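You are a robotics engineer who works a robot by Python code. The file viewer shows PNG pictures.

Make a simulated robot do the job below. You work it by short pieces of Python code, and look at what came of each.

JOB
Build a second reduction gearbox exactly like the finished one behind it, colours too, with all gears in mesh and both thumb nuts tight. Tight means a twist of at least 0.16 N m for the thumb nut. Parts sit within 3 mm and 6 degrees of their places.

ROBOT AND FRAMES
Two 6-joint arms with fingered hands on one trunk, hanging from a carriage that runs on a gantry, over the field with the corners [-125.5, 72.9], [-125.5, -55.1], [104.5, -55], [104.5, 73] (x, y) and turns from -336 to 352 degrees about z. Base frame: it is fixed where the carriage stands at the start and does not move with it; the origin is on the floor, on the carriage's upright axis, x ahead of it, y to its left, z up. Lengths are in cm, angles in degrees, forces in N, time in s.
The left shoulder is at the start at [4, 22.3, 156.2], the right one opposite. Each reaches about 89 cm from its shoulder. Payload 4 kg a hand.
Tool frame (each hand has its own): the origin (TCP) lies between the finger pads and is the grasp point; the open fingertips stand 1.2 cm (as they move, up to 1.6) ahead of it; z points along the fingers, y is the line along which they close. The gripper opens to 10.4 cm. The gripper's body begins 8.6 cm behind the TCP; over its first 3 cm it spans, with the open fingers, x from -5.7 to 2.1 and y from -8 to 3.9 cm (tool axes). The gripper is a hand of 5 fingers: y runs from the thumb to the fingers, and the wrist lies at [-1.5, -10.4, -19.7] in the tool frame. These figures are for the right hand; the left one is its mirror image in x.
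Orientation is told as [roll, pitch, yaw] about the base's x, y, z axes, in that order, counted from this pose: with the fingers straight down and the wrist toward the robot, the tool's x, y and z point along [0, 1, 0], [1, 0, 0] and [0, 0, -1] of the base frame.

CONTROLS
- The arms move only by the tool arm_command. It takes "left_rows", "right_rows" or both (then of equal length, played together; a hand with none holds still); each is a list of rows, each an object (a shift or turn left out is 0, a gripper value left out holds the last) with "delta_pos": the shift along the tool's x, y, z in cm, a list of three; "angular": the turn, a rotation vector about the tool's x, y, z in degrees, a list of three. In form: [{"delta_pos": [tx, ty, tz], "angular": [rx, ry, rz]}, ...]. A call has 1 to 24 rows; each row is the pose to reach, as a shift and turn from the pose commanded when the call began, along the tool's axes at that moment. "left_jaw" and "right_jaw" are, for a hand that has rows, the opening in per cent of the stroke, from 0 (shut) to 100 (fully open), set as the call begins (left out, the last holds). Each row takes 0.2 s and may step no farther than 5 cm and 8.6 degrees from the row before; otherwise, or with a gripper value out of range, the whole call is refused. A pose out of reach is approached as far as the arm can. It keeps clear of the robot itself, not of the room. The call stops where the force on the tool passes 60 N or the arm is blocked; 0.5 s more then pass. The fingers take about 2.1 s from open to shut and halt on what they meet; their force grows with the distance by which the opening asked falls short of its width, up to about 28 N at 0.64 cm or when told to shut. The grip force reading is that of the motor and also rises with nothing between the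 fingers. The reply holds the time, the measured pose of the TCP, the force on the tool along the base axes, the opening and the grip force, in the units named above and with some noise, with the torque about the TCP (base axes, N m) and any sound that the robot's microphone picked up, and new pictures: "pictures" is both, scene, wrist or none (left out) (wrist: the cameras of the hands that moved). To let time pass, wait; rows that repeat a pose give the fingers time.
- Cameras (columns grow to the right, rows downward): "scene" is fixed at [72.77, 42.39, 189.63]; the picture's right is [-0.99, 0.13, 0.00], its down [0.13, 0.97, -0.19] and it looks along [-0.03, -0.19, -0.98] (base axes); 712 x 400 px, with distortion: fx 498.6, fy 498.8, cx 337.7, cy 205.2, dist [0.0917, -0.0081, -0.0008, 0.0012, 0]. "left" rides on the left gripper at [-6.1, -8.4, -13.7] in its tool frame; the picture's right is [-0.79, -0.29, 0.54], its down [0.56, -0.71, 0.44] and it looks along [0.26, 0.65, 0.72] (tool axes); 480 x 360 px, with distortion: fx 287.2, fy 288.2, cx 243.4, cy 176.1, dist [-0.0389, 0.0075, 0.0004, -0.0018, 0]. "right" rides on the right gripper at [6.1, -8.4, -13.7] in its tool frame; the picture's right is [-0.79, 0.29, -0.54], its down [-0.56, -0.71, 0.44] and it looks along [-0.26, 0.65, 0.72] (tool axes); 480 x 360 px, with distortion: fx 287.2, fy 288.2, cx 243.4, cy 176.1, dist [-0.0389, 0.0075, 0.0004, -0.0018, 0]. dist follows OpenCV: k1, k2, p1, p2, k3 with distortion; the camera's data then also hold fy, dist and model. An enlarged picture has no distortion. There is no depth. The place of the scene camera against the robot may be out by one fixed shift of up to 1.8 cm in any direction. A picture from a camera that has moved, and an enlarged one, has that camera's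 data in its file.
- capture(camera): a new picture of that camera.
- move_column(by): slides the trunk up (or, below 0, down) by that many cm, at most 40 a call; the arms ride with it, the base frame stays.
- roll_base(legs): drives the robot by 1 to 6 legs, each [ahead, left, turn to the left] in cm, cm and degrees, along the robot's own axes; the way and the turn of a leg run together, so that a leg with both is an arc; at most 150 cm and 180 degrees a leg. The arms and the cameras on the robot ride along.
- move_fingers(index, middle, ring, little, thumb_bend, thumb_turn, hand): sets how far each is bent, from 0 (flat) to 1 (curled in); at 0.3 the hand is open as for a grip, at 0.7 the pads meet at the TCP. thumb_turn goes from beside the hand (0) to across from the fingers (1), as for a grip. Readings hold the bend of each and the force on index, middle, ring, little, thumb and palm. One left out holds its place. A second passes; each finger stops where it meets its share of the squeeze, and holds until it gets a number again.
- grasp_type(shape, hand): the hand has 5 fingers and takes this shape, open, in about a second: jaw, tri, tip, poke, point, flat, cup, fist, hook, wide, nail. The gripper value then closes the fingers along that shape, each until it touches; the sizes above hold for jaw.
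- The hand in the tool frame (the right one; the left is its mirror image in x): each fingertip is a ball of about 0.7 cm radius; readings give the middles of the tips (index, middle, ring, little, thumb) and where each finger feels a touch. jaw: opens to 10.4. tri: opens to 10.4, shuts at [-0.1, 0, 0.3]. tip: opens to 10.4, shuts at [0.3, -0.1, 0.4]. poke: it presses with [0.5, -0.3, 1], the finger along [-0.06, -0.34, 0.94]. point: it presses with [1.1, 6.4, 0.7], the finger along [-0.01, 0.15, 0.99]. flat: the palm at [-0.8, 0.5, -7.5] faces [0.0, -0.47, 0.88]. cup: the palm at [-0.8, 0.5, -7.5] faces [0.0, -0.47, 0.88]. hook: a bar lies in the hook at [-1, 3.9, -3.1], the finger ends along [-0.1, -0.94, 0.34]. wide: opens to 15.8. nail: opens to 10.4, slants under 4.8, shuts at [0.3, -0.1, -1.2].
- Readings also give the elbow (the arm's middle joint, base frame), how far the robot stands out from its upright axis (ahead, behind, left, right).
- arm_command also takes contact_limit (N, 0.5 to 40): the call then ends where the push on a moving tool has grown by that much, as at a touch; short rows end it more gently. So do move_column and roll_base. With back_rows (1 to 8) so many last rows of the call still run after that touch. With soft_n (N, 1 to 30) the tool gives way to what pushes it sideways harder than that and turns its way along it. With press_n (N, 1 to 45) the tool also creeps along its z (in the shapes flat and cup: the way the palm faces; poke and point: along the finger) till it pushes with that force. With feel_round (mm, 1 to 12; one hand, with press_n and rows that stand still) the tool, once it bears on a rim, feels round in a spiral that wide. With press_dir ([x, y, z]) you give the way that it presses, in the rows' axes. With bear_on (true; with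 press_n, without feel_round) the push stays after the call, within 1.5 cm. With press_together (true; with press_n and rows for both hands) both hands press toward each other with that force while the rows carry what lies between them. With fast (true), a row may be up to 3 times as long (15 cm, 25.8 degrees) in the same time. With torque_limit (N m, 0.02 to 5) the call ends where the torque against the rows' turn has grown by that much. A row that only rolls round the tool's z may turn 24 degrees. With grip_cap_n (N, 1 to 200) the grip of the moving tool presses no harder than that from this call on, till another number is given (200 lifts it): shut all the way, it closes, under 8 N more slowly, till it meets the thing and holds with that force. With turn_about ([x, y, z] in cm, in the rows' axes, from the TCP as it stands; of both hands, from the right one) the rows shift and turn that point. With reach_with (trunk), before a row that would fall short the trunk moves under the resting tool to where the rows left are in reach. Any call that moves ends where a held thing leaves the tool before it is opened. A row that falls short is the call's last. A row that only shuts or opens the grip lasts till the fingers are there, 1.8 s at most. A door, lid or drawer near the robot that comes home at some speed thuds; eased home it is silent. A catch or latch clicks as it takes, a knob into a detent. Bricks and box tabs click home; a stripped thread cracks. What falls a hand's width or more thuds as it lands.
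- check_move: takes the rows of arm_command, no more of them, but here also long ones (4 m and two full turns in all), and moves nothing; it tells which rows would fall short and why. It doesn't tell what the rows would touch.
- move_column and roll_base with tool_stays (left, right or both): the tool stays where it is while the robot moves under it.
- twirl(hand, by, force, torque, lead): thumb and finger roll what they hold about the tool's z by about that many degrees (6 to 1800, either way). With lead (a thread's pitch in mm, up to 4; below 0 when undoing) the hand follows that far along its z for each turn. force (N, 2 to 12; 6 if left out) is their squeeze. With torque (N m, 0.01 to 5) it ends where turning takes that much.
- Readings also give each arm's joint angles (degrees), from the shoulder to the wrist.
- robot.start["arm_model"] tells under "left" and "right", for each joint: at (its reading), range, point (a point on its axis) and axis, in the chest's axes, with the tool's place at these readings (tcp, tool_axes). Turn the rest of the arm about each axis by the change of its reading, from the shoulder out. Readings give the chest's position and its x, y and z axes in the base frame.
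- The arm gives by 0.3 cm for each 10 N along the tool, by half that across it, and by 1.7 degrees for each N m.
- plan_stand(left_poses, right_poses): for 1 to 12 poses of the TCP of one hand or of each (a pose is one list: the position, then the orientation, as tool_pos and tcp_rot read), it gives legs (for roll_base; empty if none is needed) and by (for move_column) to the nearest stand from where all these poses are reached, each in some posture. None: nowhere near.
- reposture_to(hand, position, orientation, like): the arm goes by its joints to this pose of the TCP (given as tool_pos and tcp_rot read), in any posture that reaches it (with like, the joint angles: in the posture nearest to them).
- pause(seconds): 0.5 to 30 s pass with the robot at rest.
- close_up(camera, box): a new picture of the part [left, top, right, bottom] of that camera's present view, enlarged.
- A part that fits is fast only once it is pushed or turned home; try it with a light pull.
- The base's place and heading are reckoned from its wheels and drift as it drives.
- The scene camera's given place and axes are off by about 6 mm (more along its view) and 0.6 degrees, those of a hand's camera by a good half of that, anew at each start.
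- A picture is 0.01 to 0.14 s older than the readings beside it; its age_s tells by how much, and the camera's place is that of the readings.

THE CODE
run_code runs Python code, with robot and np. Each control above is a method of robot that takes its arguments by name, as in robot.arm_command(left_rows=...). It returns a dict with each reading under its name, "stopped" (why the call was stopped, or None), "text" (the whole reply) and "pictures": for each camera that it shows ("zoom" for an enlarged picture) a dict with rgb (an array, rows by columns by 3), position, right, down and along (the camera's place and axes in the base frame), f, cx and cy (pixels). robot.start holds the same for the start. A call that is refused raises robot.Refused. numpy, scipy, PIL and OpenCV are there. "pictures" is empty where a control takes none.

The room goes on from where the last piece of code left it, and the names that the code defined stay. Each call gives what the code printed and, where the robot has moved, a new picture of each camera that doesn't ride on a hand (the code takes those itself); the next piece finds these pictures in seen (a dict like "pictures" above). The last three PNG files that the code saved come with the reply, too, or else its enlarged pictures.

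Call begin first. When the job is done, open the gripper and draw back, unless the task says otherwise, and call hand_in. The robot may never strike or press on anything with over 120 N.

Request:
begin()

```text
The code runs in /workdir/runs/start0.
time: 0.0
left_tool_pos: [46.77, 41.16, 106.89]
left_tcp_rot: [0.0, 0.0, 0.0]
left_force: [1.2, 0.6, 0.5]
left_ft_torque: [-0.01, 0.02, 0.01]
left_width: 10.36
left_grasp_force: 0.0
left_shape: jaw
left_bend: [0.3, 0.3, 0.3, 0.3, 0.3, 0.98]
left_finger forces: [0.0, 0.0, 0.0, 0.0, 0.0, 0.0]
left_fingertips: [[-1.1, 5.85, 0.32], [1.07, 5.9, 0.35], [3.15, 5.89, 0.0], [5.48, 5.48, -1.8], [-0.02, -5.92, 0.13]]
left_joint angles: [-4.2, 27.1, 0.0, 101.9, 23.4, -59.4, 6.2]
left_elbow: [4.78, 37.89, 125.32]
right_tool_pos: [62.1, -4.0, 102.5]
right_tcp_rot: [-0.4, -0.1, -0.3]
right_force: [-0.5, 0.2, -0.3]
right_ft_torque: [0.0, 0.0, 0.0]
right_width: 10.36
right_grasp_force: 0.1
right_shape: jaw
right_bend: [0.3, 0.3, 0.3, 0.3, 0.3, 0.98]
right_finger forces: [0.0, 0.0, 0.0, 0.0, 0.0, 0.1]
right_fingertips: [[1.09, 5.84, 0.32], [-1.04, 5.79, 0.51], [-3.06, 5.9, 0.05], [-5.53, 5.55, -1.81], [0.04, -5.9, 0.28]]
right_joint angles: [26.9, -11.9, 0.0, 59.3, 163.9, 49.9, -171.6]
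right_elbow: [21.85, -14.63, 127.37]
trunk travel left (down, up): [-73.5, 6.5]
robot x, y, heading: [-0.11, 0.24, -0.0]
stands out: [69.7, 9.4, 47.4, 28.9]
chest position: [0.05, -0.11, 156.16]
chest axes: [[1.0, 0.0, 0.0], [0.0, 1.0, 0.0], [0.0, 0.0, 1.0]]
at 0 s; pictures: scene
```

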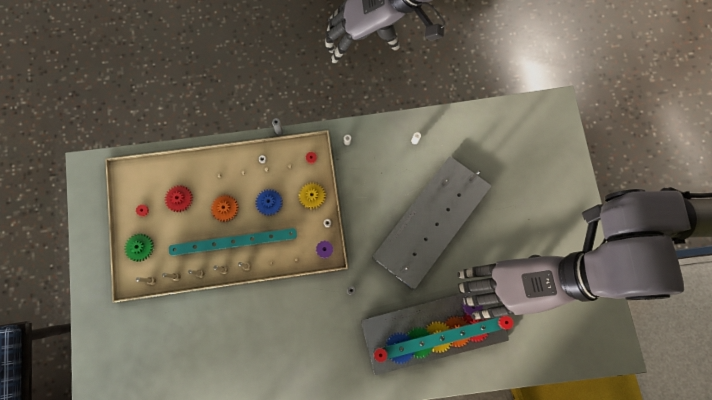

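```python
import json
print({k:(v if k not in ('pictures',) else list(v.keys())) for k,v in robot.start.items() if k!='text'})
p=robot.start['pictures']['scene']; print({k:v for k,v in p.items() if k!='rgb'})
r=robot.close_up(camera='scene',box=[95,110,360,310])
r=robot.close_up(camera='scene',box=[330,120,530,300])
r=robot.close_up(camera='scene',box=[340,270,540,390])
print({k:v for k,v in r['pictures']['zoom'].items() if k!='rgb'}, r['pictures']['zoom']['rgb'].shape)
```

```text
{'stopped': None, 'time': 0.0, 'left_tool_pos': [46.77, 41.16, 106.89], 'left_tcp_rot': [0.0, 0.0, 0.0], 'left_force': [1.2, 0.6, 0.5], 'left_ft_torque': [-0.01, 0.02, 0.01], 'left_width': 10.36, 'left_grasp_force': 0.0, 'left_shape': 'jaw', 'left_bend': [0.3, 0.3, 0.3, 0.3, 0.3, 0.98], 'left_finger forces': [0.0, 0.0, 0.0, 0.0, 0.0, 0.0], 'left_fingertips': [[-1.1, 5.85, 0.32], [1.07, 5.9, 0.35], [3.15, 5.89, 0.0], [5.48, 5.48, -1.8], [-0.02, -5.92, 0.13]], 'left_joint angles': [-4.2, 27.1, 0.0, 101.9, 23.4, -59.4, 6.2], 'left_elbow': [4.78, 37.89, 125.32], 'right_tool_pos': [62.1, -4.0, 102.5], 'right_tcp_rot': [-0.4, -0.1, -0.3], 'right_force': [-0.5, 0.2, -0.3], 'right_ft_torque': [0.0, 0.0, 0.0], 'right_width': 10.36, 'right_grasp_force': 0.1, 'right_shape': 'jaw', 'right_bend': [0.3, 0.3, 0.3, 0.3, 0.3, 0.98], 'right_finger forces': [0.0, 0.0, 0.0, 0.0, 0.0, 0.1], 'right_fingertips': [[1.09, 5.84, 0.32], [-1.04, 5.79, 0.51], [-3.06, 5.9, 0.05], [-5.53, 5.55, -1.81], [0.04, -5.9, 0.28]], 'right_joint angles': [26.9, -11.9, 0.0, 59.3, 163.9, 49.9, -171.6], 'right_elbow': [21.85, -14.63, 127.37], 'trunk travel left (down, up)': [-73.5, 6.5], 'robot x, y, heading': [-0.11, 0.24, -0.0], 'stands out': [69.7, 9.4, 47.4, 28.9], 'chest position': [0.05, -0.11, 156.16], 'chest axes': [[1.0, 0.0,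 0.0], [0.0, 1.0, 0.0], [0.0, 0.0, 1.0]], 'pictures': ['scene', 'right', 'left'], 'arm_model': {'left': {'at': [-4.24, 27.07, 0.0, 101.85, 23.42, -59.45, 6.21], 'range': [[-66.0, 170.0], [-23.0, 147.0], [0.0, 0.0], [2.0, 144.0], [-164.0, 164.0], [-115.0, 115.0], [-172.0, 172.0]], 'point': [[4.0, 15.23, 0.0], [4.0, 22.3, 0.0], [3.32, 27.0, -9.17], [4.75, 37.96, -30.78], [14.96, 38.39, -32.37], [36.28, 42.64, -29.65], [39.6, 42.64, -34.04]], 'axis': [[0.0, -1.0, 0.0], [0.9973, 0.0, -0.0739], [0.0, 0.0, 0.0], [-0.0336, -0.8904, -0.4539], [-0.9895, 0.0935, -0.11], [-0.0867, -0.9941, -0.0649], [-0.6024, 0.0004, 0.7982]], 'slides': [False, False, False, False, False, False, False], 'tcp': [46.74, 41.13, -49.37], 'tool_axes': [[0.0003, 1.0, -0.0003], [1.0, -0.0003, 0.0007], [0.0007, -0.0003, -1.0]]}, 'right': {'at': [26.86, -11.87, 0.0, 59.27, 163.86, 49.95, -171.62], 'range': [[-66.0, 170.0], [-23.0, 147.0], [0.0, 0.0], [2.0, 144.0], [-164.0, 164.0], [-115.0, 115.0], [-172.0, 172.0]], 'point': [[4.0, -15.24, 0.0], [4.0, -22.3, 0.0], [8.57, -20.18, -9.01], [21.92, -15.22, -28.67], [31.5, -13.65, -32.21], [51.66, -5.25, -34.03], [54.98, -5.31, -38.42]], 'axis': [[0.0, -1.0, 0.0], [-0.8921, 0.0, -0.4518], [0.0, 0.0, 0.0], [0.093, -0.9786, -0.1835], [0.9928, 0.1051, -0.0577], [-0.1103, 0.9892, -0.0965], [0.6029, -0.0105, -0.7977]], 'slides': [False, False, False, False, False, False, False], 'tcp': [62.14, -3.98, -53.75], 'tool_axes': [[0.006, 0.9999, -0.0086], [1.0, -0.006, 0.0015], [0.0014, -0.0087, -1.0]]}}}
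{'position': array([ 72.77,  42.39, 189.63]), 'right': array([-0.9909,  0.1344,  0.    ]), 'down': array([ 0.1318,  0.9719, -0.1948]), 'along': array([-0.0262, -0.193 , -0.9808]), 'f': 498.6, 'cx': 337.7, 'cy': 205.2, 'fy': 498.8, 'dist': array([ 0.0917, -0.0081, -0.0008,  0.0012,  0.    ]), 'model': 'radial', 'age_s': 0.047}
{'position': array([ 72.77,  42.39, 189.63]), 'right': array([-0.9909,  0.1344,  0.    ]), 'down': array([ 0.1318,  0.9719, -0.1948]), 'along': array([-0.0262, -0.193 , -0.9808]), 'f': 1668.5, 'cx': 19.5, 'cy': -213.6, 'age_s': 0.047} (398, 712, 3)
at 0 s; pictures: 002_zoom.png, 003_zoom.png, 004_zoom.png
```

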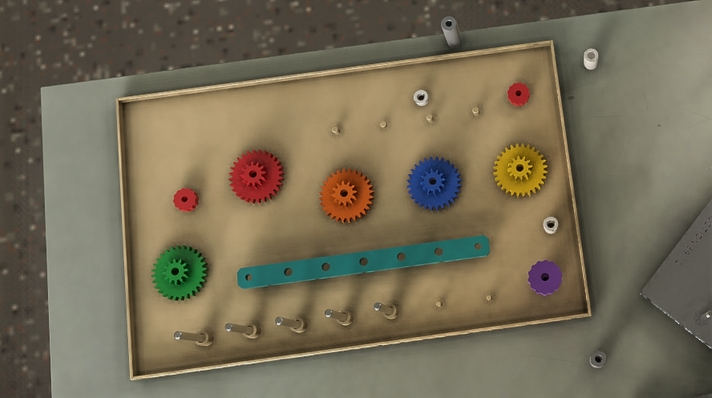

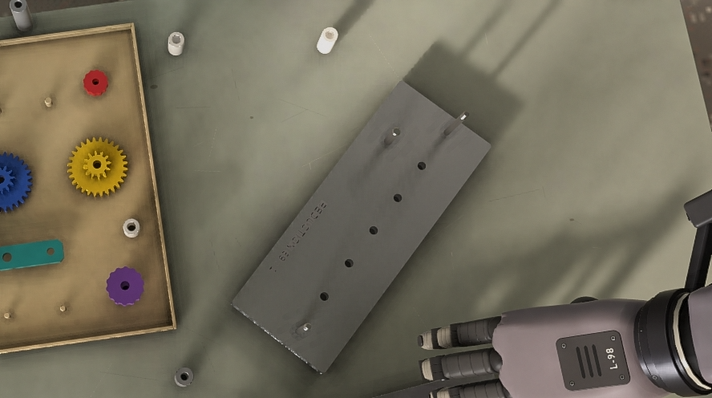

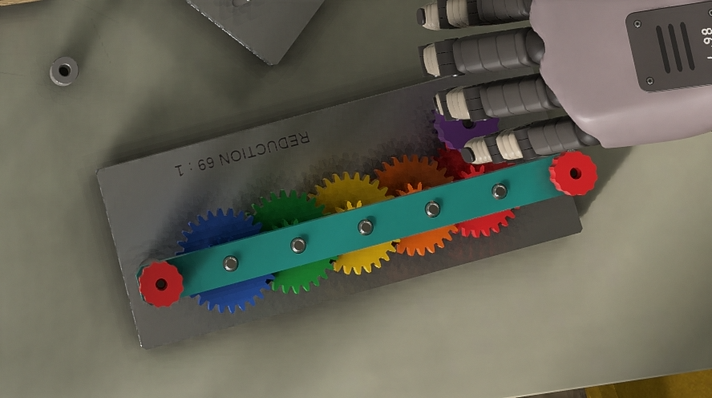

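```python
from PIL import Image
import cv2
def save(pic,name,scale=1):
    im=Image.fromarray(pic['rgb'].astype(np.uint8))
    if scale!=1: im=im.resize((int(im.width*scale),int(im.height*scale)),Image.BICUBIC)
    im.save(name)
for c in ('left','right'):
    r=robot.capture(camera=c)
    p=r['pictures'][c]; print({k:v for k,v in p.items() if k!='rgb'})
    save(p,c+'.png',2)
```

```text
{'position': array([ 38.38,  34.9 , 120.54]), 'right': array([-0.2879, -0.7891, -0.5426]), 'down': array([-0.706 ,  0.5577, -0.4366]), 'along': array([ 0.6471,  0.2574, -0.7176]), 'f': 287.2, 'cx': 243.4, 'cy': 176.1, 'fy': 288.2, 'dist': array([-0.0389,  0.0075,  0.0004, -0.0018,  0.    ]), 'model': 'radial', 'age_s': 0.04}
{'position': array([ 53.73,   2.34, 115.97]), 'right': array([ 0.2835, -0.7862,  0.5492]), 'down': array([-0.7091, -0.5574, -0.432 ]), 'along': array([ 0.6457, -0.2669, -0.7154]), 'f': 287.2, 'cx': 243.4, 'cy': 176.1, 'fy': 288.2, 'dist': array([-0.0389,  0.0075,  0.0004, -0.0018,  0.    ]), 'model': 'radial', 'age_s': 0.047}
at 0 s; pictures: left.png, right.png
```

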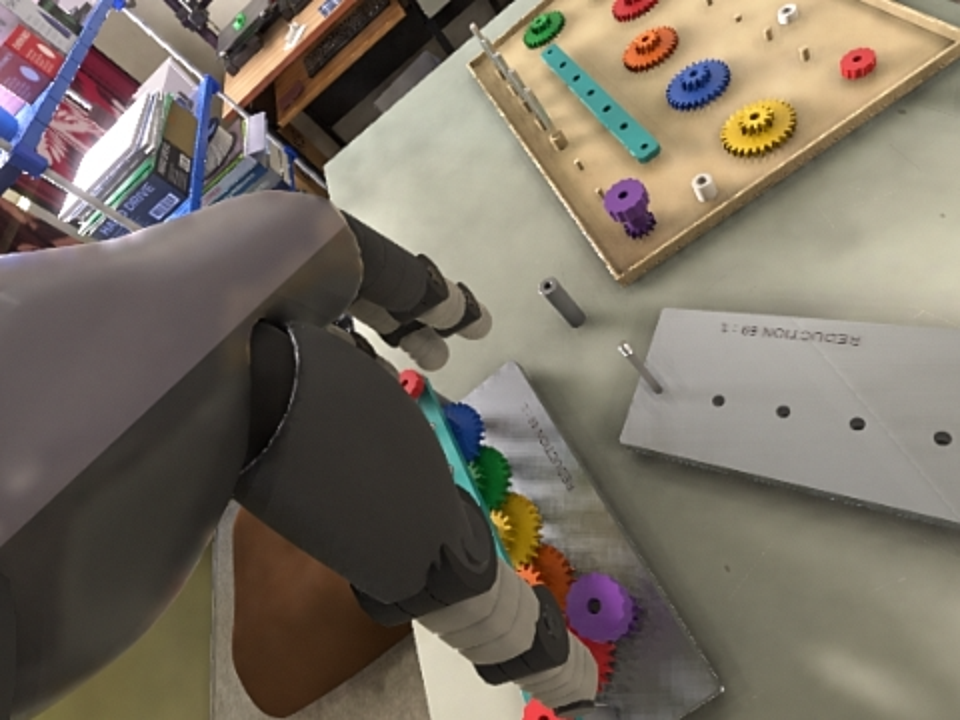

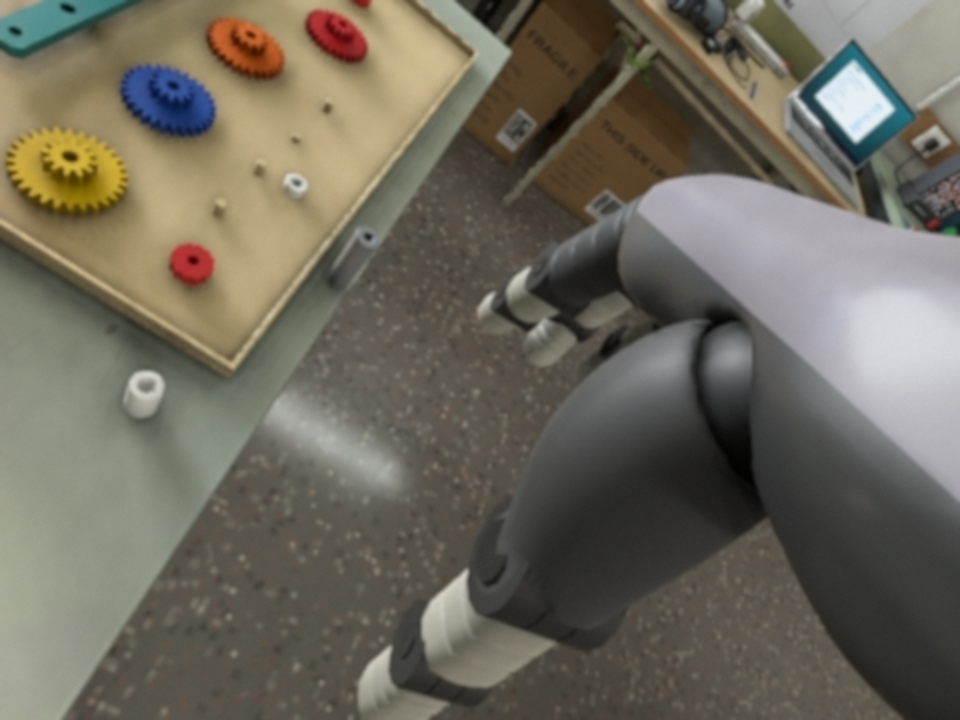

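```python
from scipy.spatial.transform import Rotation as Rot
np.set_printoptions(precision=2,suppress=True,linewidth=160)
R0=np.array([[0,1,0],[1,0,0],[0,0,-1]],float).T
def rpy2R(rpy): return Rot.from_euler('xyz',rpy,degrees=True).as_matrix()@R0
def R2rpy(R): return Rot.from_matrix(R@R0.T).as_euler('xyz',degrees=True)
def camK(p): return np.array([[p['f'],0,p['cx']],[0,p.get('fy',p['f']),p['cy']],[0,0,1.]])
def camR(p):
    M=np.array([p['right'],p['down'],p['along']],float).T
    u,s,vt=np.linalg.svd(M); return u@vt
def ray(p,uv):
    d=p.get('dist',None)
    pt=cv2.undistortPoints(np.array([[uv]],float),camK(p),np.array(d,float) if d is not None else None)[0,0]
    v=camR(p)@np.array([pt[0],pt[1],1.]); return np.array(p['position'],float),v/np.linalg.norm(v)
def onz(p,uv,z):
    o,v=ray(p,uv); return o+v*(z-o[2])/v[2]
def proj(p,X):
    X=np.atleast_2d(np.array(X,float)); Xc=(X-np.array(p['position']))@camR(p)
    d=p.get('dist',None)
    uv,_=cv2.projectPoints(Xc.reshape(-1,1,3),np.zeros(3),np.zeros(3),camK(p),np.array(d,float) if d is not None else None)
    return uv.reshape(-1,2)
def tri(obs):
    A=np.zeros((3,3));b=np.zeros(3);rs=[ray(p,uv) for p,uv in obs]
    for o,v in rs:
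        M=np.eye(3)-np.outer(v,v);A+=M;b+=M@o
    X=np.linalg.solve(A,b)
    return X,[round(float(np.linalg.norm(np.cross(X-o,v))),2) for o,v in rs]
S0=robot.start['pictures']['scene']; L0=robot.capture(camera='left')['pictures']['left']; Rr0=robot.capture(camera='right')['pictures']['right']
print('yellow top',tri([(S0,(312,194)),(L0,(379,58)),(Rr0,(36,78))]))
print('yellow top LR',tri([(L0,(379,58)),(Rr0,(36,78))]))
print('nut',tri([(S0,(311,157)),(L0,(429,31)),(Rr0,(96,130))]))
print('nut LR',tri([(L0,(429,31)),(Rr0,(96,130))]))
print('hole1',tri([(S0,(409,254)),(L0,(359,200))]))
print('hole4',tri([(S0,(450,209.5)),(L0,(471,219))]))
print('model nut',tri([(S0,(380,355)),(L0,(205,191))]))
print('purple',tri([(S0,(325,249)),(L0,(312,97))]))
```

```text
yellow top (array([75.3 , 18.61, 84.49]), [0.19, 0.42, 0.52])
yellow top LR (array([75.66, 18.68, 84.15]), [0.43, 0.43])
nut (array([74.54, 10.27, 83.54]), [0.36, 0.48, 0.49])
nut LR (array([75.07, 10.35, 82.97]), [0.38, 0.38])
hole1 (array([56.34, 34.14, 83.44]), [0.14, 0.14])
hole4 (array([46.85, 26.34, 86.38]), [0.19, 0.19])
model nut (array([66.32, 52.2 , 91.69]), [0.38, 0.38])
purple (array([73.86, 30.95, 87.14]), [0.02, 0.02])
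at 0 s; pictures: none, as the robot has not moved
```

```python
import time
ST={'last':robot.start}
def upd(r):
    if 'left_tool_pos' in r: ST['last']=r
    return r
def pose(h,r=None):
    r=r or ST['last']; return np.array(r[h+'_tool_pos'],float),rpy2R(r[h+'_tcp_rot'])
for i in range(3):
    t=time.time(); r=upd(robot.pause(seconds=0.5)); print(time.time()-t,r['time'],r['left_tool_pos'],r['left_tcp_rot'],r['left_force'],r['right_tool_pos'],r['right_tcp_rot'],r['right_force'])
print(r['text'])
```

```text
0.5130424499511719 0.5 [46.77, 41.17, 106.89] [0.0, 0.0, 0.0] [0.3, 0.1, -0.2] [62.11, -3.99, 102.5] [-0.4, -0.1, -0.3] [0.7, 0.0, -0.7]
0.5042235851287842 1.0 [46.77, 41.17, 106.89] [0.0, 0.0, 0.0] [-0.4, 0.9, 0.5] [62.1, -4.0, 102.5] [-0.4, -0.1, -0.3] [0.2, 0.0, 0.0]
0.47284674644470215 1.5 [46.77, 41.16, 106.89] [0.0, 0.0, 0.0] [0.3, -0.7, 0.6] [62.1, -4.0, 102.5] [-0.4, -0.1, -0.3] [-0.4, 0.0, 0.6]
time: 1.5
left_tool_pos: [46.77, 41.16, 106.89]
left_tcp_rot: [0.0, 0.0, 0.0]
left_force: [0.3, -0.7, 0.6]
left_mean force: [-0.1, 0.03, 0.36]
left_ft_torque: [0.01, 0.0, 0.02]
left_width: 10.36
left_grasp_force: 0.1
left_shape: jaw
left_bend: [0.3, 0.3, 0.3, 0.3, 0.3, 0.98]
left_finger forces: [0.0, 0.0, 0.0, 0.0, 0.1, 0.0]
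left_fingertips: [[-1.1, 5.85, 0.32], [1.07, 5.9, 0.35], [3.15, 5.89, 0.0], [5.48, 5.48, -1.8], [-0.02, -5.92, 0.13]]
left_joint angles: [-4.2, 27.1, 0.0, 101.9, 23.4, -59.5, 6.2]
left_elbow: [4.63, 37.97, 125.55]
right_tool_pos: [62.1, -4.0, 102.5]
right_tcp_rot: [-0.4, -0.1, -0.3]
right_force: [-0.4, 0.0, 0.6]
right_mean force: [-0.02, -0.19, -0.21]
right_ft_torque: [0.01, -0.01, 0.02]
right_width: 10.36
right_grasp_force: 0.0
right_shape: jaw
right_bend: [0.3, 0.3, 0.3, 0.3, 0.3, 0.98]
right_finger forces: [0.0, 0.0, 0.0, 0.0, 0.0, 0.0]
right_fingertips: [[1.09, 5.84, 0.32], [-1.04, 5.79, 0.51], [-3.06, 5.9, 0.05], [-5.53, 5.55, -1.81], [0.04, -5.9, 0.28]]
right_joint angles: [26.9, -11.9, 0.0, 59.3, 163.9, 49.9, -171.6]
right_elbow: [21.85, -14.63, 127.37]
trunk travel left (down, up): [-73.5, 6.5]
robot x, y, heading: [-0.11, 0.24, -0.0]
stands out: [69.7, 9.4, 47.4, 28.9]
chest position: [0.05, -0.11, 156.16]
chest axes: [[1.0, 0.0, 0.0], [0.0, 1.0, 0.0], [0.0, 0.0, 1.0]]
at 2 s; pictures: scene
```

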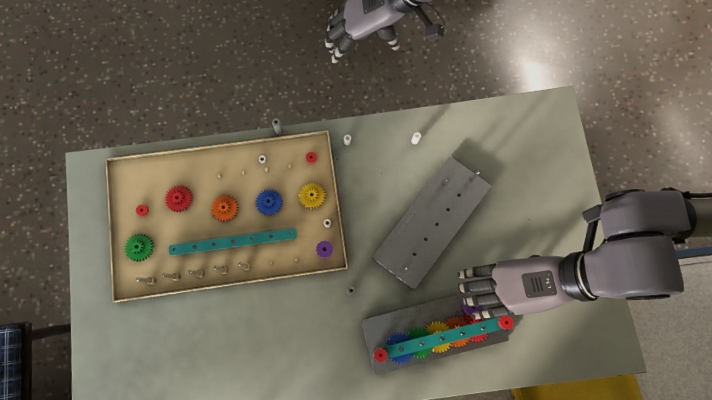

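```python
AM=robot.start['arm_model']
from scipy.optimize import least_squares
def fk(h,q):
    m=AM[h];R=np.eye(3);t=np.zeros(3);pts=[]
    for i in range(7):
        a=np.array(m['axis'][i],float);p=np.array(m['point'][i],float)
        pts.append(R@p+t)
        if i==2: continue
        Ri=Rot.from_rotvec(a/np.linalg.norm(a)*np.radians(q[i]-m['at'][i])).as_matrix()
        t=R@(p-Ri@p)+t;R=R@Ri
    return R@np.array(m['tcp'])+t,R@np.array(m['tool_axes']).T,pts
IDX=[0,1,3,4,5,6]
def ik(h,P,Rt,q0):
    rg=np.array(AM[h]['range'])[IDX]
    def f(x):
        q=np.zeros(7);q[IDX]=x;p,R,_=fk(h,q)
        return np.r_[p-P,Rot.from_matrix(R@Rt.T).as_rotvec()*30]
    s=least_squares(f,np.clip(np.array(q0)[IDX],rg[:,0]+.1,rg[:,1]-.1),bounds=(rg[:,0],rg[:,1]),max_nfev=40)
    q=np.zeros(7);q[IDX]=s.x;return q,np.linalg.norm(s.fun)
def ik_stand(h,stand,P,rpy,q0):
    x,y,hd,z=stand;Rb=Rot.from_euler('z',hd,degrees=True).as_matrix()
    return ik(h,Rb.T@(np.array(P)-[x,y,z]),Rb.T@rpy2R(rpy),q0)
rough={'green':(139,246,84.5),'red':(178,197,84.5),'orange':(224,207,84.5),'blue':(268,201,84.5),'yellow':(312,194,84.5),'nut1':(142,210,83.5),'nut2':(311,157,83.5),
'purple':(325,249,87),'spA':(262,159,83.5),'spB':(327,223,84),'spC':(347,139,84),'spD':(416,138,85),'pil1':(276,122,87),'pil2':(351,290,87),
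'sh1':(152,281,83),'sh5':(247,266,83),'brL':(173,249,83),'brR':(292,234,83),'h1':(409,254,83.5),'h5':(459,195,83.5),
'tabA':(66,153,82),'tabB':(573,86,82),'tabC':(646,372,82),'modA':(380,355,91),'modB':(507,323,91)}
for k,(u,v,z) in rough.items(): print(k,onz(S0,(u,v),z))
```

```text
green [112.25  24.74  84.5 ]
red [103.58  15.35  84.5 ]
orange [94.12 18.82 84.5 ]
blue [84.69 18.78 84.5 ]
yellow [75.13 18.51 84.5 ]
nut1 [111.58  16.93  83.5 ]
nut2 [74.33  9.95 83.5 ]
purple [73.86 30.96 87.  ]
spA [85.08  8.98 83.5 ]
spB [72.75 25.15 84.  ]
spC [65.9   7.08 84.  ]
spD [50.99  9.25 85.  ]
pil1 [80.79  2.24 87.  ]
pil2 [69.72 39.9  87.  ]
sh1 [110.57  32.2   83.  ]
sh5 [90.76 31.85 83.  ]
brL [105.86  26.11  83.  ]
brR [80.53 26.35 83.  ]
h1 [56.36 34.   83.5 ]
h5 [43.61 22.81 83.5 ]
tabA [127.37   1.68  82.  ]
tabB [13.78  1.25 82.  ]
tabC [13.78 62.95 82.  ]
modA [66.11 52.62 91.  ]
modB [41.37 49.89 91.  ]
at 2 s; pictures: none, as the robot has not moved
```

```python
targets=[((110.5,32,88),90),((110.5,32,100),90),((112,25,83.5),90),((111.5,17,83),90),((74,10,83),90),((81,2.2,85),90),((51,9,84),110),((70,40,85),110),((74,31,86),90),((93,26,83),90),
((59.5,36.8,85),131),((59.5,36.8,102),131),((40.4,20,85),131),((40.4,20,102),131),((50,28.4,90),131)]
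rg=np.array(AM['left']['range'])
def evalstand(st,verbose=False):
    worst=1e9;bad=0
    for P,yaw in targets:
        q,e=ik_stand('left',st,P,[0,0,yaw],[10,20,0,80,20,-50,0])
        m=min(np.min(q[IDX]-rg[IDX,0]),np.min(rg[IDX,1]-q[IDX]),abs(q[5]))
        if e>0.1: bad+=1
        worst=min(worst,m)
        if verbose: print(P,yaw,q.round(0),round(e,2))
    return bad,round(worst,1)
t=time.time();res=[]
for x in (80,90,100):
  for y in (-28,-20):
    for hd in (90,105,120):
      for z in (130,140):
        res.append((evalstand((x,y,hd,z)),(x,y,hd,z)))
res.sort(key=lambda a:(a[0][0],-a[0][1]))
for a in res[:10]: print(a)
print(time.time()-t)
evalstand(res[0][1],True)
```

```text
((5, np.float64(0.0)), (100, -28, 90, 140))
((6, np.float64(0.0)), (90, -28, 90, 140))
((6, np.float64(0.0)), (100, -28, 90, 130))
((6, np.float64(0.0)), (100, -28, 105, 130))
((6, np.float64(0.0)), (100, -20, 90, 140))
((6, np.float64(0.0)), (100, -20, 105, 130))
((6, np.float64(0.0)), (100, -20, 105, 140))
((7, np.float64(0.0)), (90, -28, 90, 130))
((7, np.float64(0.0)), (90, -20, 90, 140))
((8, np.float64(0.0)), (80, -28, 90, 130))
33.46718454360962
(110.5, 32, 88) 90 [ 43. -23.   0.   2. -91. -17.  91.] 8.46
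(110.5, 32, 100) 90 [ 66. -23.   0.   2. -10. -41.  22.] 14.24
(112, 25, 83.5) 90 [  35.  -23.    0.    2. -111.  -17.  110.] 8.7
(111.5, 17, 83) 90 [  30.  -23.    0.    2. -124.  -19.  122.] 11.71
(74, 10, 83) 90 [-17.  -2.   0. 106.  -2. -52.  -1.] 0.0
(81, 2.2, 85) 90 [-30. -20.   0. 117. -10. -50. -12.] 0.0
(51, 9, 84) 110 [-21.  34.   0.  97.  11. -42.  36.] 0.0
(70, 40, 85) 110 [ 41.  -0.   0.  29. -21. -37.  33.] 0.0
(74, 31, 86) 90 [ 18.  -1.   0.  73.  -2. -54.   0.] 0.0
(93, 26, 83) 90 [ 12. -23.   0.  67. -30. -44.  12.] 0.68
(59.5, 36.8, 85) 131 [ 38.   6.   0.  32. -25. -43.  53.] 0.0
(59.5, 36.8, 102) 131 [ 36.   8.   0.  70. -16. -76.  38.] 0.0
(40.4, 20, 85) 131 [  8.  31.   0.  66.   9. -47.  40.] 0.0
(40.4, 20, 102) 131 [  3.  49.   0.  95.  22. -70.  48.] 0.0
(50, 28.4, 90) 131 [ 20.  20.   0.  69.  -5. -60.  40.] 0.0
at 2 s; pictures: none, as the robot has not moved
```

```python
def rodr(a,t):
    x,y,z=a;c=np.cos(t);s=np.sin(t);C=1-c
    return np.array([[c+x*x*C,x*y*C-z*s,x*z*C+y*s],[y*x*C+z*s,c+y*y*C,y*z*C-x*s],[z*x*C-y*s,z*y*C+x*s,c+z*z*C]])
MOD={h:dict(ax=[np.array(AM[h]['axis'][i])/np.linalg.norm(AM[h]['axis'][i]) for i in IDX],pt=[np.array(AM[h]['point'][i]) for i in IDX],at=np.array(AM[h]['at'])[IDX],rg=np.array(AM[h]['range'])[IDX],tcp=np.array(AM[h]['tcp']),R=np.array(AM[h]['tool_axes']).T) for h in AM}
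def fk6(h,q):
    m=MOD[h];R=np.eye(3);t=np.zeros(3);A=[];Pp=[]
    for i in range(6):
        A.append(R@m['ax'][i]);Pp.append(R@m['pt'][i]+t)
        Ri=rodr(m['ax'][i],np.radians(q[i]-m['at'][i]));t=R@(m['pt'][i]-Ri@m['pt'][i])+t;R=R@Ri
    return R@m['tcp']+t,R@m['R'],np.array(A),np.array(Pp)
def ik6(h,P,Rt,q0,n=25):
    q=np.array(q0,float);rg=MOD[h]['rg']
    for it in range(n):
        p,R,A,Pp=fk6(h,q);E=Rt@R.T
        w=0.5*np.array([E[2,1]-E[1,2],E[0,2]-E[2,0],E[1,0]-E[0,1]])
        if np.trace(E)<1.5: w=Rot.from_matrix(E).as_rotvec()
        e=np.r_[P-p,30*w]
        if np.linalg.norm(e)<0.02:break
        J=np.r_[np.cross(A,p-Pp).T,30*A.T]
        dq=np.degrees(np.linalg.solve(J.T@J+1.0*np.eye(6),J.T@e));dq*=min(1,25/np.abs(dq).max())
        q=np.clip(q+dq,rg[:,0],rg[:,1])
    return q,np.linalg.norm(e)
def ikS(h,st,P,rpy,q0=(10,20,80,10,-50,10)):
    Rb=rodr((0,0,1),np.radians(st[2]))
    return ik6(h,Rb.T@(np.array(P,float)-[st[0],st[1],st[3]]),Rb.T@rpy2R(rpy),q0)
def marg(h,q):
    rg=MOD[h]['rg'];return min((q-rg[:,0]).min(),(rg[:,1]-q).min(),abs(q[4]),q[2]-15)
targets=[((110.5,32,88),90),((110.5,32,98),90),((112,25,83.5),70),((111.5,17,83),70),((111.5,17,97),70),((103.5,15,83),70),((74,10,83),90),((81,2.2,85),90),((51,9,84),110),((70,40,85),100),((93,26,83),90),
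((59.5,36.8,85),131),((59.5,36.8,100),131),((40.4,20,85),131),((40.4,20,100),131)]
def evalstand(st,verbose=False):
    worst=1e9;bad=0
    for P,yaw in targets:
        q,e=ikS('left',st,P,[0,0,yaw])
        if e>0.1: bad+=1
        worst=min(worst,marg('left',q))
        if verbose: print(P,yaw,q.round(0),round(e,2))
        if bad>3 and not verbose: break
    return bad,round(float(worst),1)
t=time.time();res=[]
for x in (70,80,90,100,110):
  for y in (-34,-27,-20):
    for hd in (45,60,75,90):
      for z in (120,130,140):
        res.append((evalstand((x,y,hd,z)),(x,y,hd,z)))
res.sort(key=lambda a:(a[0][0],-a[0][1]))
for a in res[:12]: print(a)
print(time.time()-t)
evalstand(res[0][1],True)
```

```text
((2, 0.0), (110, -34, 60, 140))
((3, 0.0), (80, -34, 45, 140))
((3, 0.0), (90, -34, 60, 140))
((3, 0.0), (100, -34, 60, 140))
((3, -13.0), (110, -34, 75, 140))
((4, 0.0), (70, -34, 45, 120))
((4, 0.0), (70, -27, 45, 120))
((4, 0.0), (70, -27, 45, 130))
((4, 0.0), (70, -27, 90, 120))
((4, 0.0), (70, -20, 45, 120))
((4, 0.0), (70, -20, 45, 130))
((4, 0.0), (70, -20, 60, 120))
6.454721212387085
(110.5, 32, 88) 90 [ 17.   1.  75. -20. -60.  35.] 0.0
(110.5, 32, 98) 90 [ 19.   1.  90. -17. -77.  29.] 0.01
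(112, 25, 83.5) 70 [  6.  -1.  83.  -9. -52.  13.] 0.0
(111.5, 17, 83) 70 [ -6.  -8.  94. -15. -52.  12.] 0.0
(111.5, 17, 97) 70 [ -2. -12. 117. -15. -78.   4.] 0.0
(103.5, 15, 83) 70 [-15.   2. 103.  -6. -52.  14.] 0.01
(74, 10, 83) 90 [-54.  47.  97. -24. -24.  95.] 0.0
(81, 2.2, 85) 90 [-58.  33. 113. -28. -34.  83.] 0.0
(51, 9, 84) 110 [ -66.   70.   62. -100.  -12.  172.] 21.52
(70, 40, 85) 100 [ 16.  41.  45.  31. -35.  18.] 0.01
(93, 26, 83) 90 [ -7.  20.  89.  -3. -51.  39.] 0.0
(59.5, 36.8, 85) 131 [ 17.  43.  33.  15. -36.  53.] 0.0
(59.5, 36.8, 100) 131 [-12.  68.  74.  34. -55.  73.] 0.0
(40.4, 20, 85) 131 [-20.  57.  37.  60. -18.  37.] 0.0
(40.4, 20, 100) 131 [-66.  82.  46.  -0.  11. 154.] 4.54
at 2 s; pictures: none, as the robot has not moved
```

```python
T2=[((110.5,32,88),(60,75,90,105)),((112,25,83.5),(45,60,75,90)),((111.5,17,83),(30,45,60,75,90)),((103.5,15,83),(45,60,75,90)),((74,10,83),(75,90,110)),((81,2.2,85),(75,90,110)),((51,9,84),(90,110,130)),((70,40,85),(90,110)),((93,26,83),(90,)),
((59.5,36.8,85),(120,)),((40.4,20,85),(120,)),((43.6,22.8,85),(131,)),((56.4,34,85),(131,))]
def evalxyh(x,y,hd,verbose=False):
    worst=1e9
    for P,yaws in T2:
        best=(-100,)
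        for z in (118,128,138,148):
            for yaw in yaws:
                q,e=ikS('left',(x,y,hd,z),P,[0,0,yaw])
                if e>0.1: continue
                q2,e2=ikS('left',(x,y,hd,z),np.array(P)+[0,0,12],[0,0,yaw],q)
                if e2>0.1: continue
                m=min(marg('left',q),marg('left',q2))
                if m>best[0]: best=(round(float(m),1),z,yaw,q.round(0))
        if verbose: print(P,best)
        worst=min(worst,best[0])
        if worst<0 and not verbose: break
    return worst
t=time.time();res=[]
for x in (80,88,96,104):
  for y in (-36,-29,-22):
    for hd in (55,65,75,85):
        res.append((evalxyh(x,y,hd),(x,y,hd)))
res.sort(key=lambda a:-a[0])
for a in res[:10]: print(a)
print(time.time()-t)
evalxyh(*res[0][1],True)
```

```text
(6.0, (96, -36, 65))
(4.4, (104, -36, 75))
(-100, (80, -36, 55))
(-100, (80, -36, 65))
(-100, (80, -36, 75))
(-100, (80, -36, 85))
(-100, (80, -29, 55))
(-100, (80, -29, 65))
(-100, (80, -29, 75))
(-100, (80, -29, 85))
16.52359437942505
(110.5, 32, 88) (10.3, 138, 60, array([ 36., -11.,  50., -10., -50.,   2.]))
(112, 25, 83.5) (6.6, 138, 45, array([ 27., -13.,  59.,  -2., -50., -17.]))
(111.5, 17, 83) (6.0, 148, 30, array([ 21., -13.,  50.,  12., -40., -41.]))
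(103.5, 15, 83) (8.7, 148, 45, array([  7., -10.,  69.,   4., -41., -24.]))
(74, 10, 83) (31.2, 148, 110, array([-19.,   8.,  85., -29., -44.,  67.]))
(81, 2.2, 85) (18.3, 148, 90, array([-30.,  -2.,  98., -27., -36.,  41.]))
(51, 9, 84) (9.3, 148, 130, array([-31.,  34.,  78., -13., -39.,  95.]))
(70, 40, 85) (35.9, 128, 90, array([ 24.,  31.,  71.,  18., -62.,  17.]))
(93, 26, 83) (19.8, 148, 90, array([ 17.,  -2.,  48., -31., -34.,  46.]))
(59.5, 36.8, 85) (37.6, 138, 120, array([ 20.,  31.,  53.,   2., -50.,  50.]))
(40.4, 20, 85) (20.4, 148, 120, array([ -7.,  42.,  46.,  22., -20.,  48.]))
(43.6, 22.8, 85) (28.7, 148, 131, array([ -0.,  38.,  44.,   6., -29.,  66.]))
(56.4, 34, 85) (39.9, 138, 131, array([ 15.,  33.,  58.,  -1., -56.,  63.]))
at 2 s; pictures: none, as the robot has not moved
```

```python
for uv in [(253,101),(255,78),(300,112),(235,60)]: print(uv,onz(Rr0,uv,0))
print('desk top', onz(Rr0,(310,8),75), onz(Rr0,(430,103),75))
print('scene floor corners',[onz(S0,uv,0) for uv in [(0,0),(711,0),(350,0)]], [onz(S0,uv,100) for uv in [(0,0),(711,0)]])
def rows_to(h,P,Rt,step=4.0,astep=7.5,nmin=1,frm=None):
    p,R=frm if frm is not None else pose(h)
    d=R.T@(np.array(P,float)-p);w=np.degrees(Rot.from_matrix(R.T@Rt).as_rotvec())
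    n=int(max(nmin,np.ceil(np.linalg.norm(d)/step),np.ceil(np.linalg.norm(w)/astep)))
    return [dict(delta_pos=list(map(float,d*(i+1)/n)),angular=list(map(float,w*(i+1)/n))) for i in range(n)]
def brief(h,r=None):
    r=r or ST['last']
    print(h,'pos',r[h+'_tool_pos'],'rot',r[h+'_tcp_rot'],'F',r.get(h+'_mean force',r[h+'_force']),'w',r[h+'_width'],'g',r[h+'_grasp_force'],'ff',r[h+'_finger forces'],'stop',r['stopped'])
def goto(h,P=None,rpy=None,R=None,step=4.0,astep=7.5,nmin=1,jaw=None,check=True,quiet=False,hold=0,**kw):
    p0,R0_=pose(h)
    P=p0 if P is None else np.array(P,float)
    Rt=R if R is not None else (R0_ if rpy is None else rpy2R(rpy))
    for it in range(6):
        rows=rows_to(h,P,Rt,step,astep,nmin)
        more=len(rows)>24; rows=rows[:24]
        if check:
            c=robot.check_move(**{h+'_rows':rows})
            if not okcheck(c): raise RuntimeError('check: '+c['text'])
        if hold and not more: rows=(rows+[rows[-1]]*hold)[:24]
        a={h+'_rows':rows}
        if jaw is not None: a[h+'_jaw']=float(jaw)
        r=upd(robot.arm_command(**a,**kw))
        if r['stopped'] or not more: break
    if not quiet: brief(h)
    return r
c=robot.check_move(right_rows=rows_to('right',[40,-30,112],rpy2R([0,0,0])))
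print(c)
c=robot.check_move(right_rows=rows_to('right',[40,30,112],rpy2R([0,0,0])))
print(c)
```

```text
(253, 101) [220.64 -26.98  -0.  ]
(255, 78) [245.13 -20.7    0.  ]
(300, 112) [249.29 -65.43   0.  ]
(235, 60) [246.57  -1.41   0.  ]
desk top [194.62 -12.87  75.  ] [ 228.39 -108.3    75.  ]
scene floor corners [array([190.74, -96.12,   0.  ]), array([-90.11, -57.19,   0.  ]), array([ 51.02, -80.26,   0.  ])] [array([128.53, -23.08, 100.  ]), array([ -4.22,  -4.68, 100.  ])]
{'stopped': None, 'text': 'right hand would fall short: row 1, 2, 3, 4, 5, 6, 7, 8, 9 (row 1: joint 4, 6 at its end (1 is at the shoulder); short by 2.2 cm and 1.0 degrees; another posture of the arm reaches the last pose; with reach_with the robot looks for a place from which the rows are in reach)\nright fingertips at the last pose, as now bent (base frame): [[45.8, -28.9, 111.7], [45.9, -31.0, 111.6], [45.9, -33.1, 112.0], [45.5, -35.4, 113.8], [34.1, -29.9, 111.8]]', 'right hand would fall short': 'row 1, 2, 3, 4, 5, 6, 7, 8, 9 (row 1: joint 4, 6 at its end (1 is at the shoulder); short by 2.2 cm and 1.0 degrees; another posture of the arm reaches the last pose; with reach_with the robot looks for a place from which the rows are in reach)', 'right fingertips at the last pose, as now bent (base frame)': [[45.8, -28.9, 111.7], [45.9, -31.0, 111.6], [45.9, -33.1, 112.0], [45.5, -35.4, 113.8], [34.1, -29.9, 111.8]], 'pictures': {}}
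{'stopped': None, 'text': "right hand would fall short: row 1, 2, 3, 4, 5, 6, 7, 8, 9, 10, 11 (row 1: the arm would meet the robot's body; short by 2.0 cm and 0.0 degrees; no clear posture reaches the last pose from here; with reach_with the robot looks for a place from which the rows are in reach)\nright fingertips at the last pose, as now bent (base frame): [[45.9, 31.1, 111.6], [46.0, 29.0, 111.5], [46.0, 26.9, 111.9], [45.6, 24.6, 113.7], [34.2, 30.1, 111.7]]", 'right hand would fall short': "row 1, 2, 3, 4, 5, 6, 7, 8, 9, 10, 11 (row 1: the arm would meet the robot's body; short by 2.0 cm and 0.0 degrees; no clear posture reaches the last pose from here; with reach_with the robot looks for a place from which the rows are in reach)", 'right fingertips at the last pose, as now bent (base frame)': [[45.9, 31.1, 111.6], [46.0, 29.0, 111.5], [46.0, 26.9, 111.9], [45.6, 24.6, 113.7], [34.2, 30.1, 111.7]], 'pictures': {}}
at 2 s; pictures: scene
```

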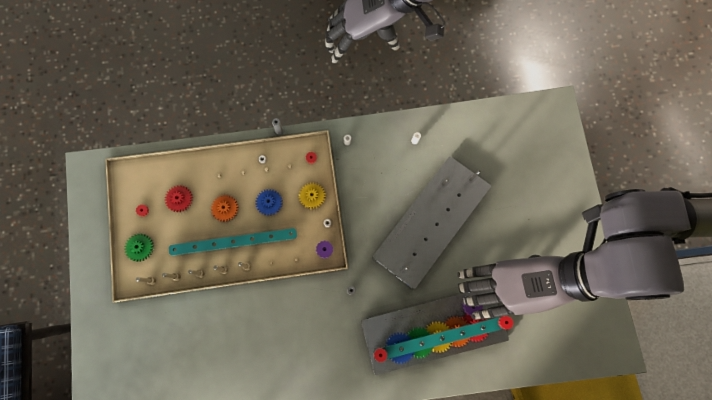

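```python
def okcheck(c): return 'fall short' not in c['text']
r=upd(robot.reposture_to(hand='right',position=[40,-36,116],orientation=[0,0,0],like=[-4,27,0,102,23,-59,6]))
brief('right');print(r['right_joint angles'],r['chest position'])
goto('left',[46.8,41.2,111],[0,0,0])
r=upd(robot.roll_base(legs=[[0,-36,0],[96,0,0],[0,0,65]]))
print(r['text'])
```

```text
right pos [40.05, -35.97, 115.99] rot [0.1, 0.0, 0.0] F [0.0, -0.1, -0.8] w 10.36 g 0.1 ff [0.1, 0.0, 0.0, 0.0, 0.0, 0.1] stop None
[-16.2, 33.3, 0.0, 129.4, 20.2, -72.4, 21.6] [0.02, 0.09, 156.08]
left pos [46.68, 41.17, 110.98] rot [0.0, 0.0, 0.0] F [0.0, 1.0, 0.1] w 10.37 g 0.0 ff [0.0, 0.0, 0.1, 0.0, 0.0, 0.0] stop None
time: 16.3
left_tool_pos: [79.35, 24.62, 110.88]
left_tcp_rot: [0.0, -0.1, 65.7]
left_force: [-0.2, 0.0, 1.1]
left_ft_torque: [0.0, -0.01, -0.03]
left_width: 10.37
left_grasp_force: 0.1
left_shape: jaw
left_bend: [0.3, 0.3, 0.3, 0.3, 0.3, 0.98]
left_finger forces: [0.0, 0.0, 0.1, 0.0, 0.0, 0.0]
left_fingertips: [[-1.1, 5.85, 0.32], [1.07, 5.9, 0.35], [3.15, 5.89, 0.0], [5.48, 5.48, -1.8], [-0.02, -5.92, 0.13]]
left_joint angles: [-4.6, 31.1, 0.0, 108.5, 25.3, -64.7, 10.4]
left_elbow: [62.94, -14.11, 126.36]
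right_tool_pos: [146.86, -13.07, 115.84]
right_tcp_rot: [0.2, -0.1, 65.6]
right_force: [0.3, -0.5, 0.5]
right_ft_torque: [0.03, 0.01, 0.01]
right_width: 10.36
right_grasp_force: 0.0
right_shape: jaw
right_bend: [0.3, 0.3, 0.3, 0.3, 0.3, 0.98]
right_finger forces: [0.1, 0.1, 0.0, 0.0, 0.0, 0.1]
right_fingertips: [[1.09, 5.84, 0.32], [-1.04, 5.79, 0.51], [-3.06, 5.9, 0.05], [-5.53, 5.55, -1.81], [0.04, -5.9, 0.28]]
right_joint angles: [-16.1, 33.4, 0.0, 129.3, 20.4, -72.4, 21.6]
right_elbow: [134.69, -52.85, 127.65]
trunk travel left (down, up): [-73.4, 6.6]
robot x, y, heading: [97.6, -34.84, 66.0]
stands out: [54.2, 9.4, 47.4, 48.8]
chest position: [97.64, -34.84, 156.04]
chest axes: [[0.4112, 0.9115, 0.0], [-0.9115, 0.4112, -0.0001], [-0.0001, 0.0, 1.0]]
at 16 s; pictures: scene
```

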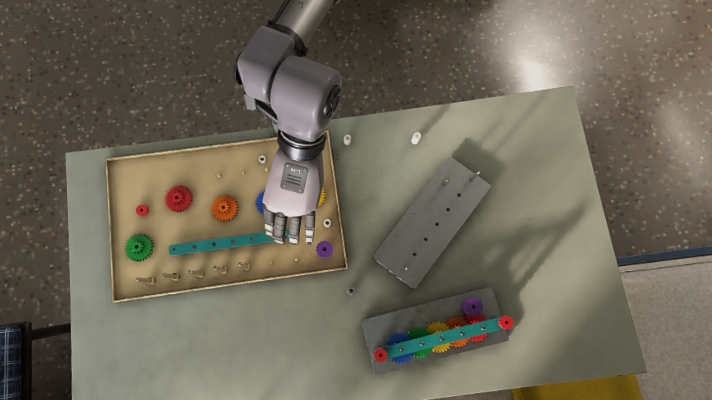

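```python
r=upd(robot.move_column(by=-14,tool_stays='left'));brief('left');print(r['chest position'],r['left_joint angles'],r['right_tool_pos'])
def zoom(cam,box,name=None,scale=1):
    p=robot.close_up(camera=cam,box=[int(round(b)) for b in box])['pictures']['zoom']
    if name: save(p,name,scale)
    return p
def cap(cam='left',name=None,scale=2):
    p=robot.capture(camera=cam)['pictures'][cam]
    if name: save(p,name,scale)
    return p
ZM=zoom('scene',[355,280,525,380],'a.png',1.6)
ZP=zoom('scene',[350,145,515,300],'b.png',2)
p=cap('left','c.png')
```

```text
left pos [79.21, 24.64, 111.1] rot [0.0, -0.1, 65.7] F [-0.2, -0.3, 0.2] w 10.37 g 0.1 ff [0.0, 0.0, 0.1, 0.0, 0.0, 0.1] stop None
[97.52, -34.7, 142.46] [-1.0, 49.0, 0.0, 124.4, 37.5, -77.5, 25.9] [146.82, -13.04, 101.96]
at 19 s; pictures: scene, a.png, b.png, c.png
```

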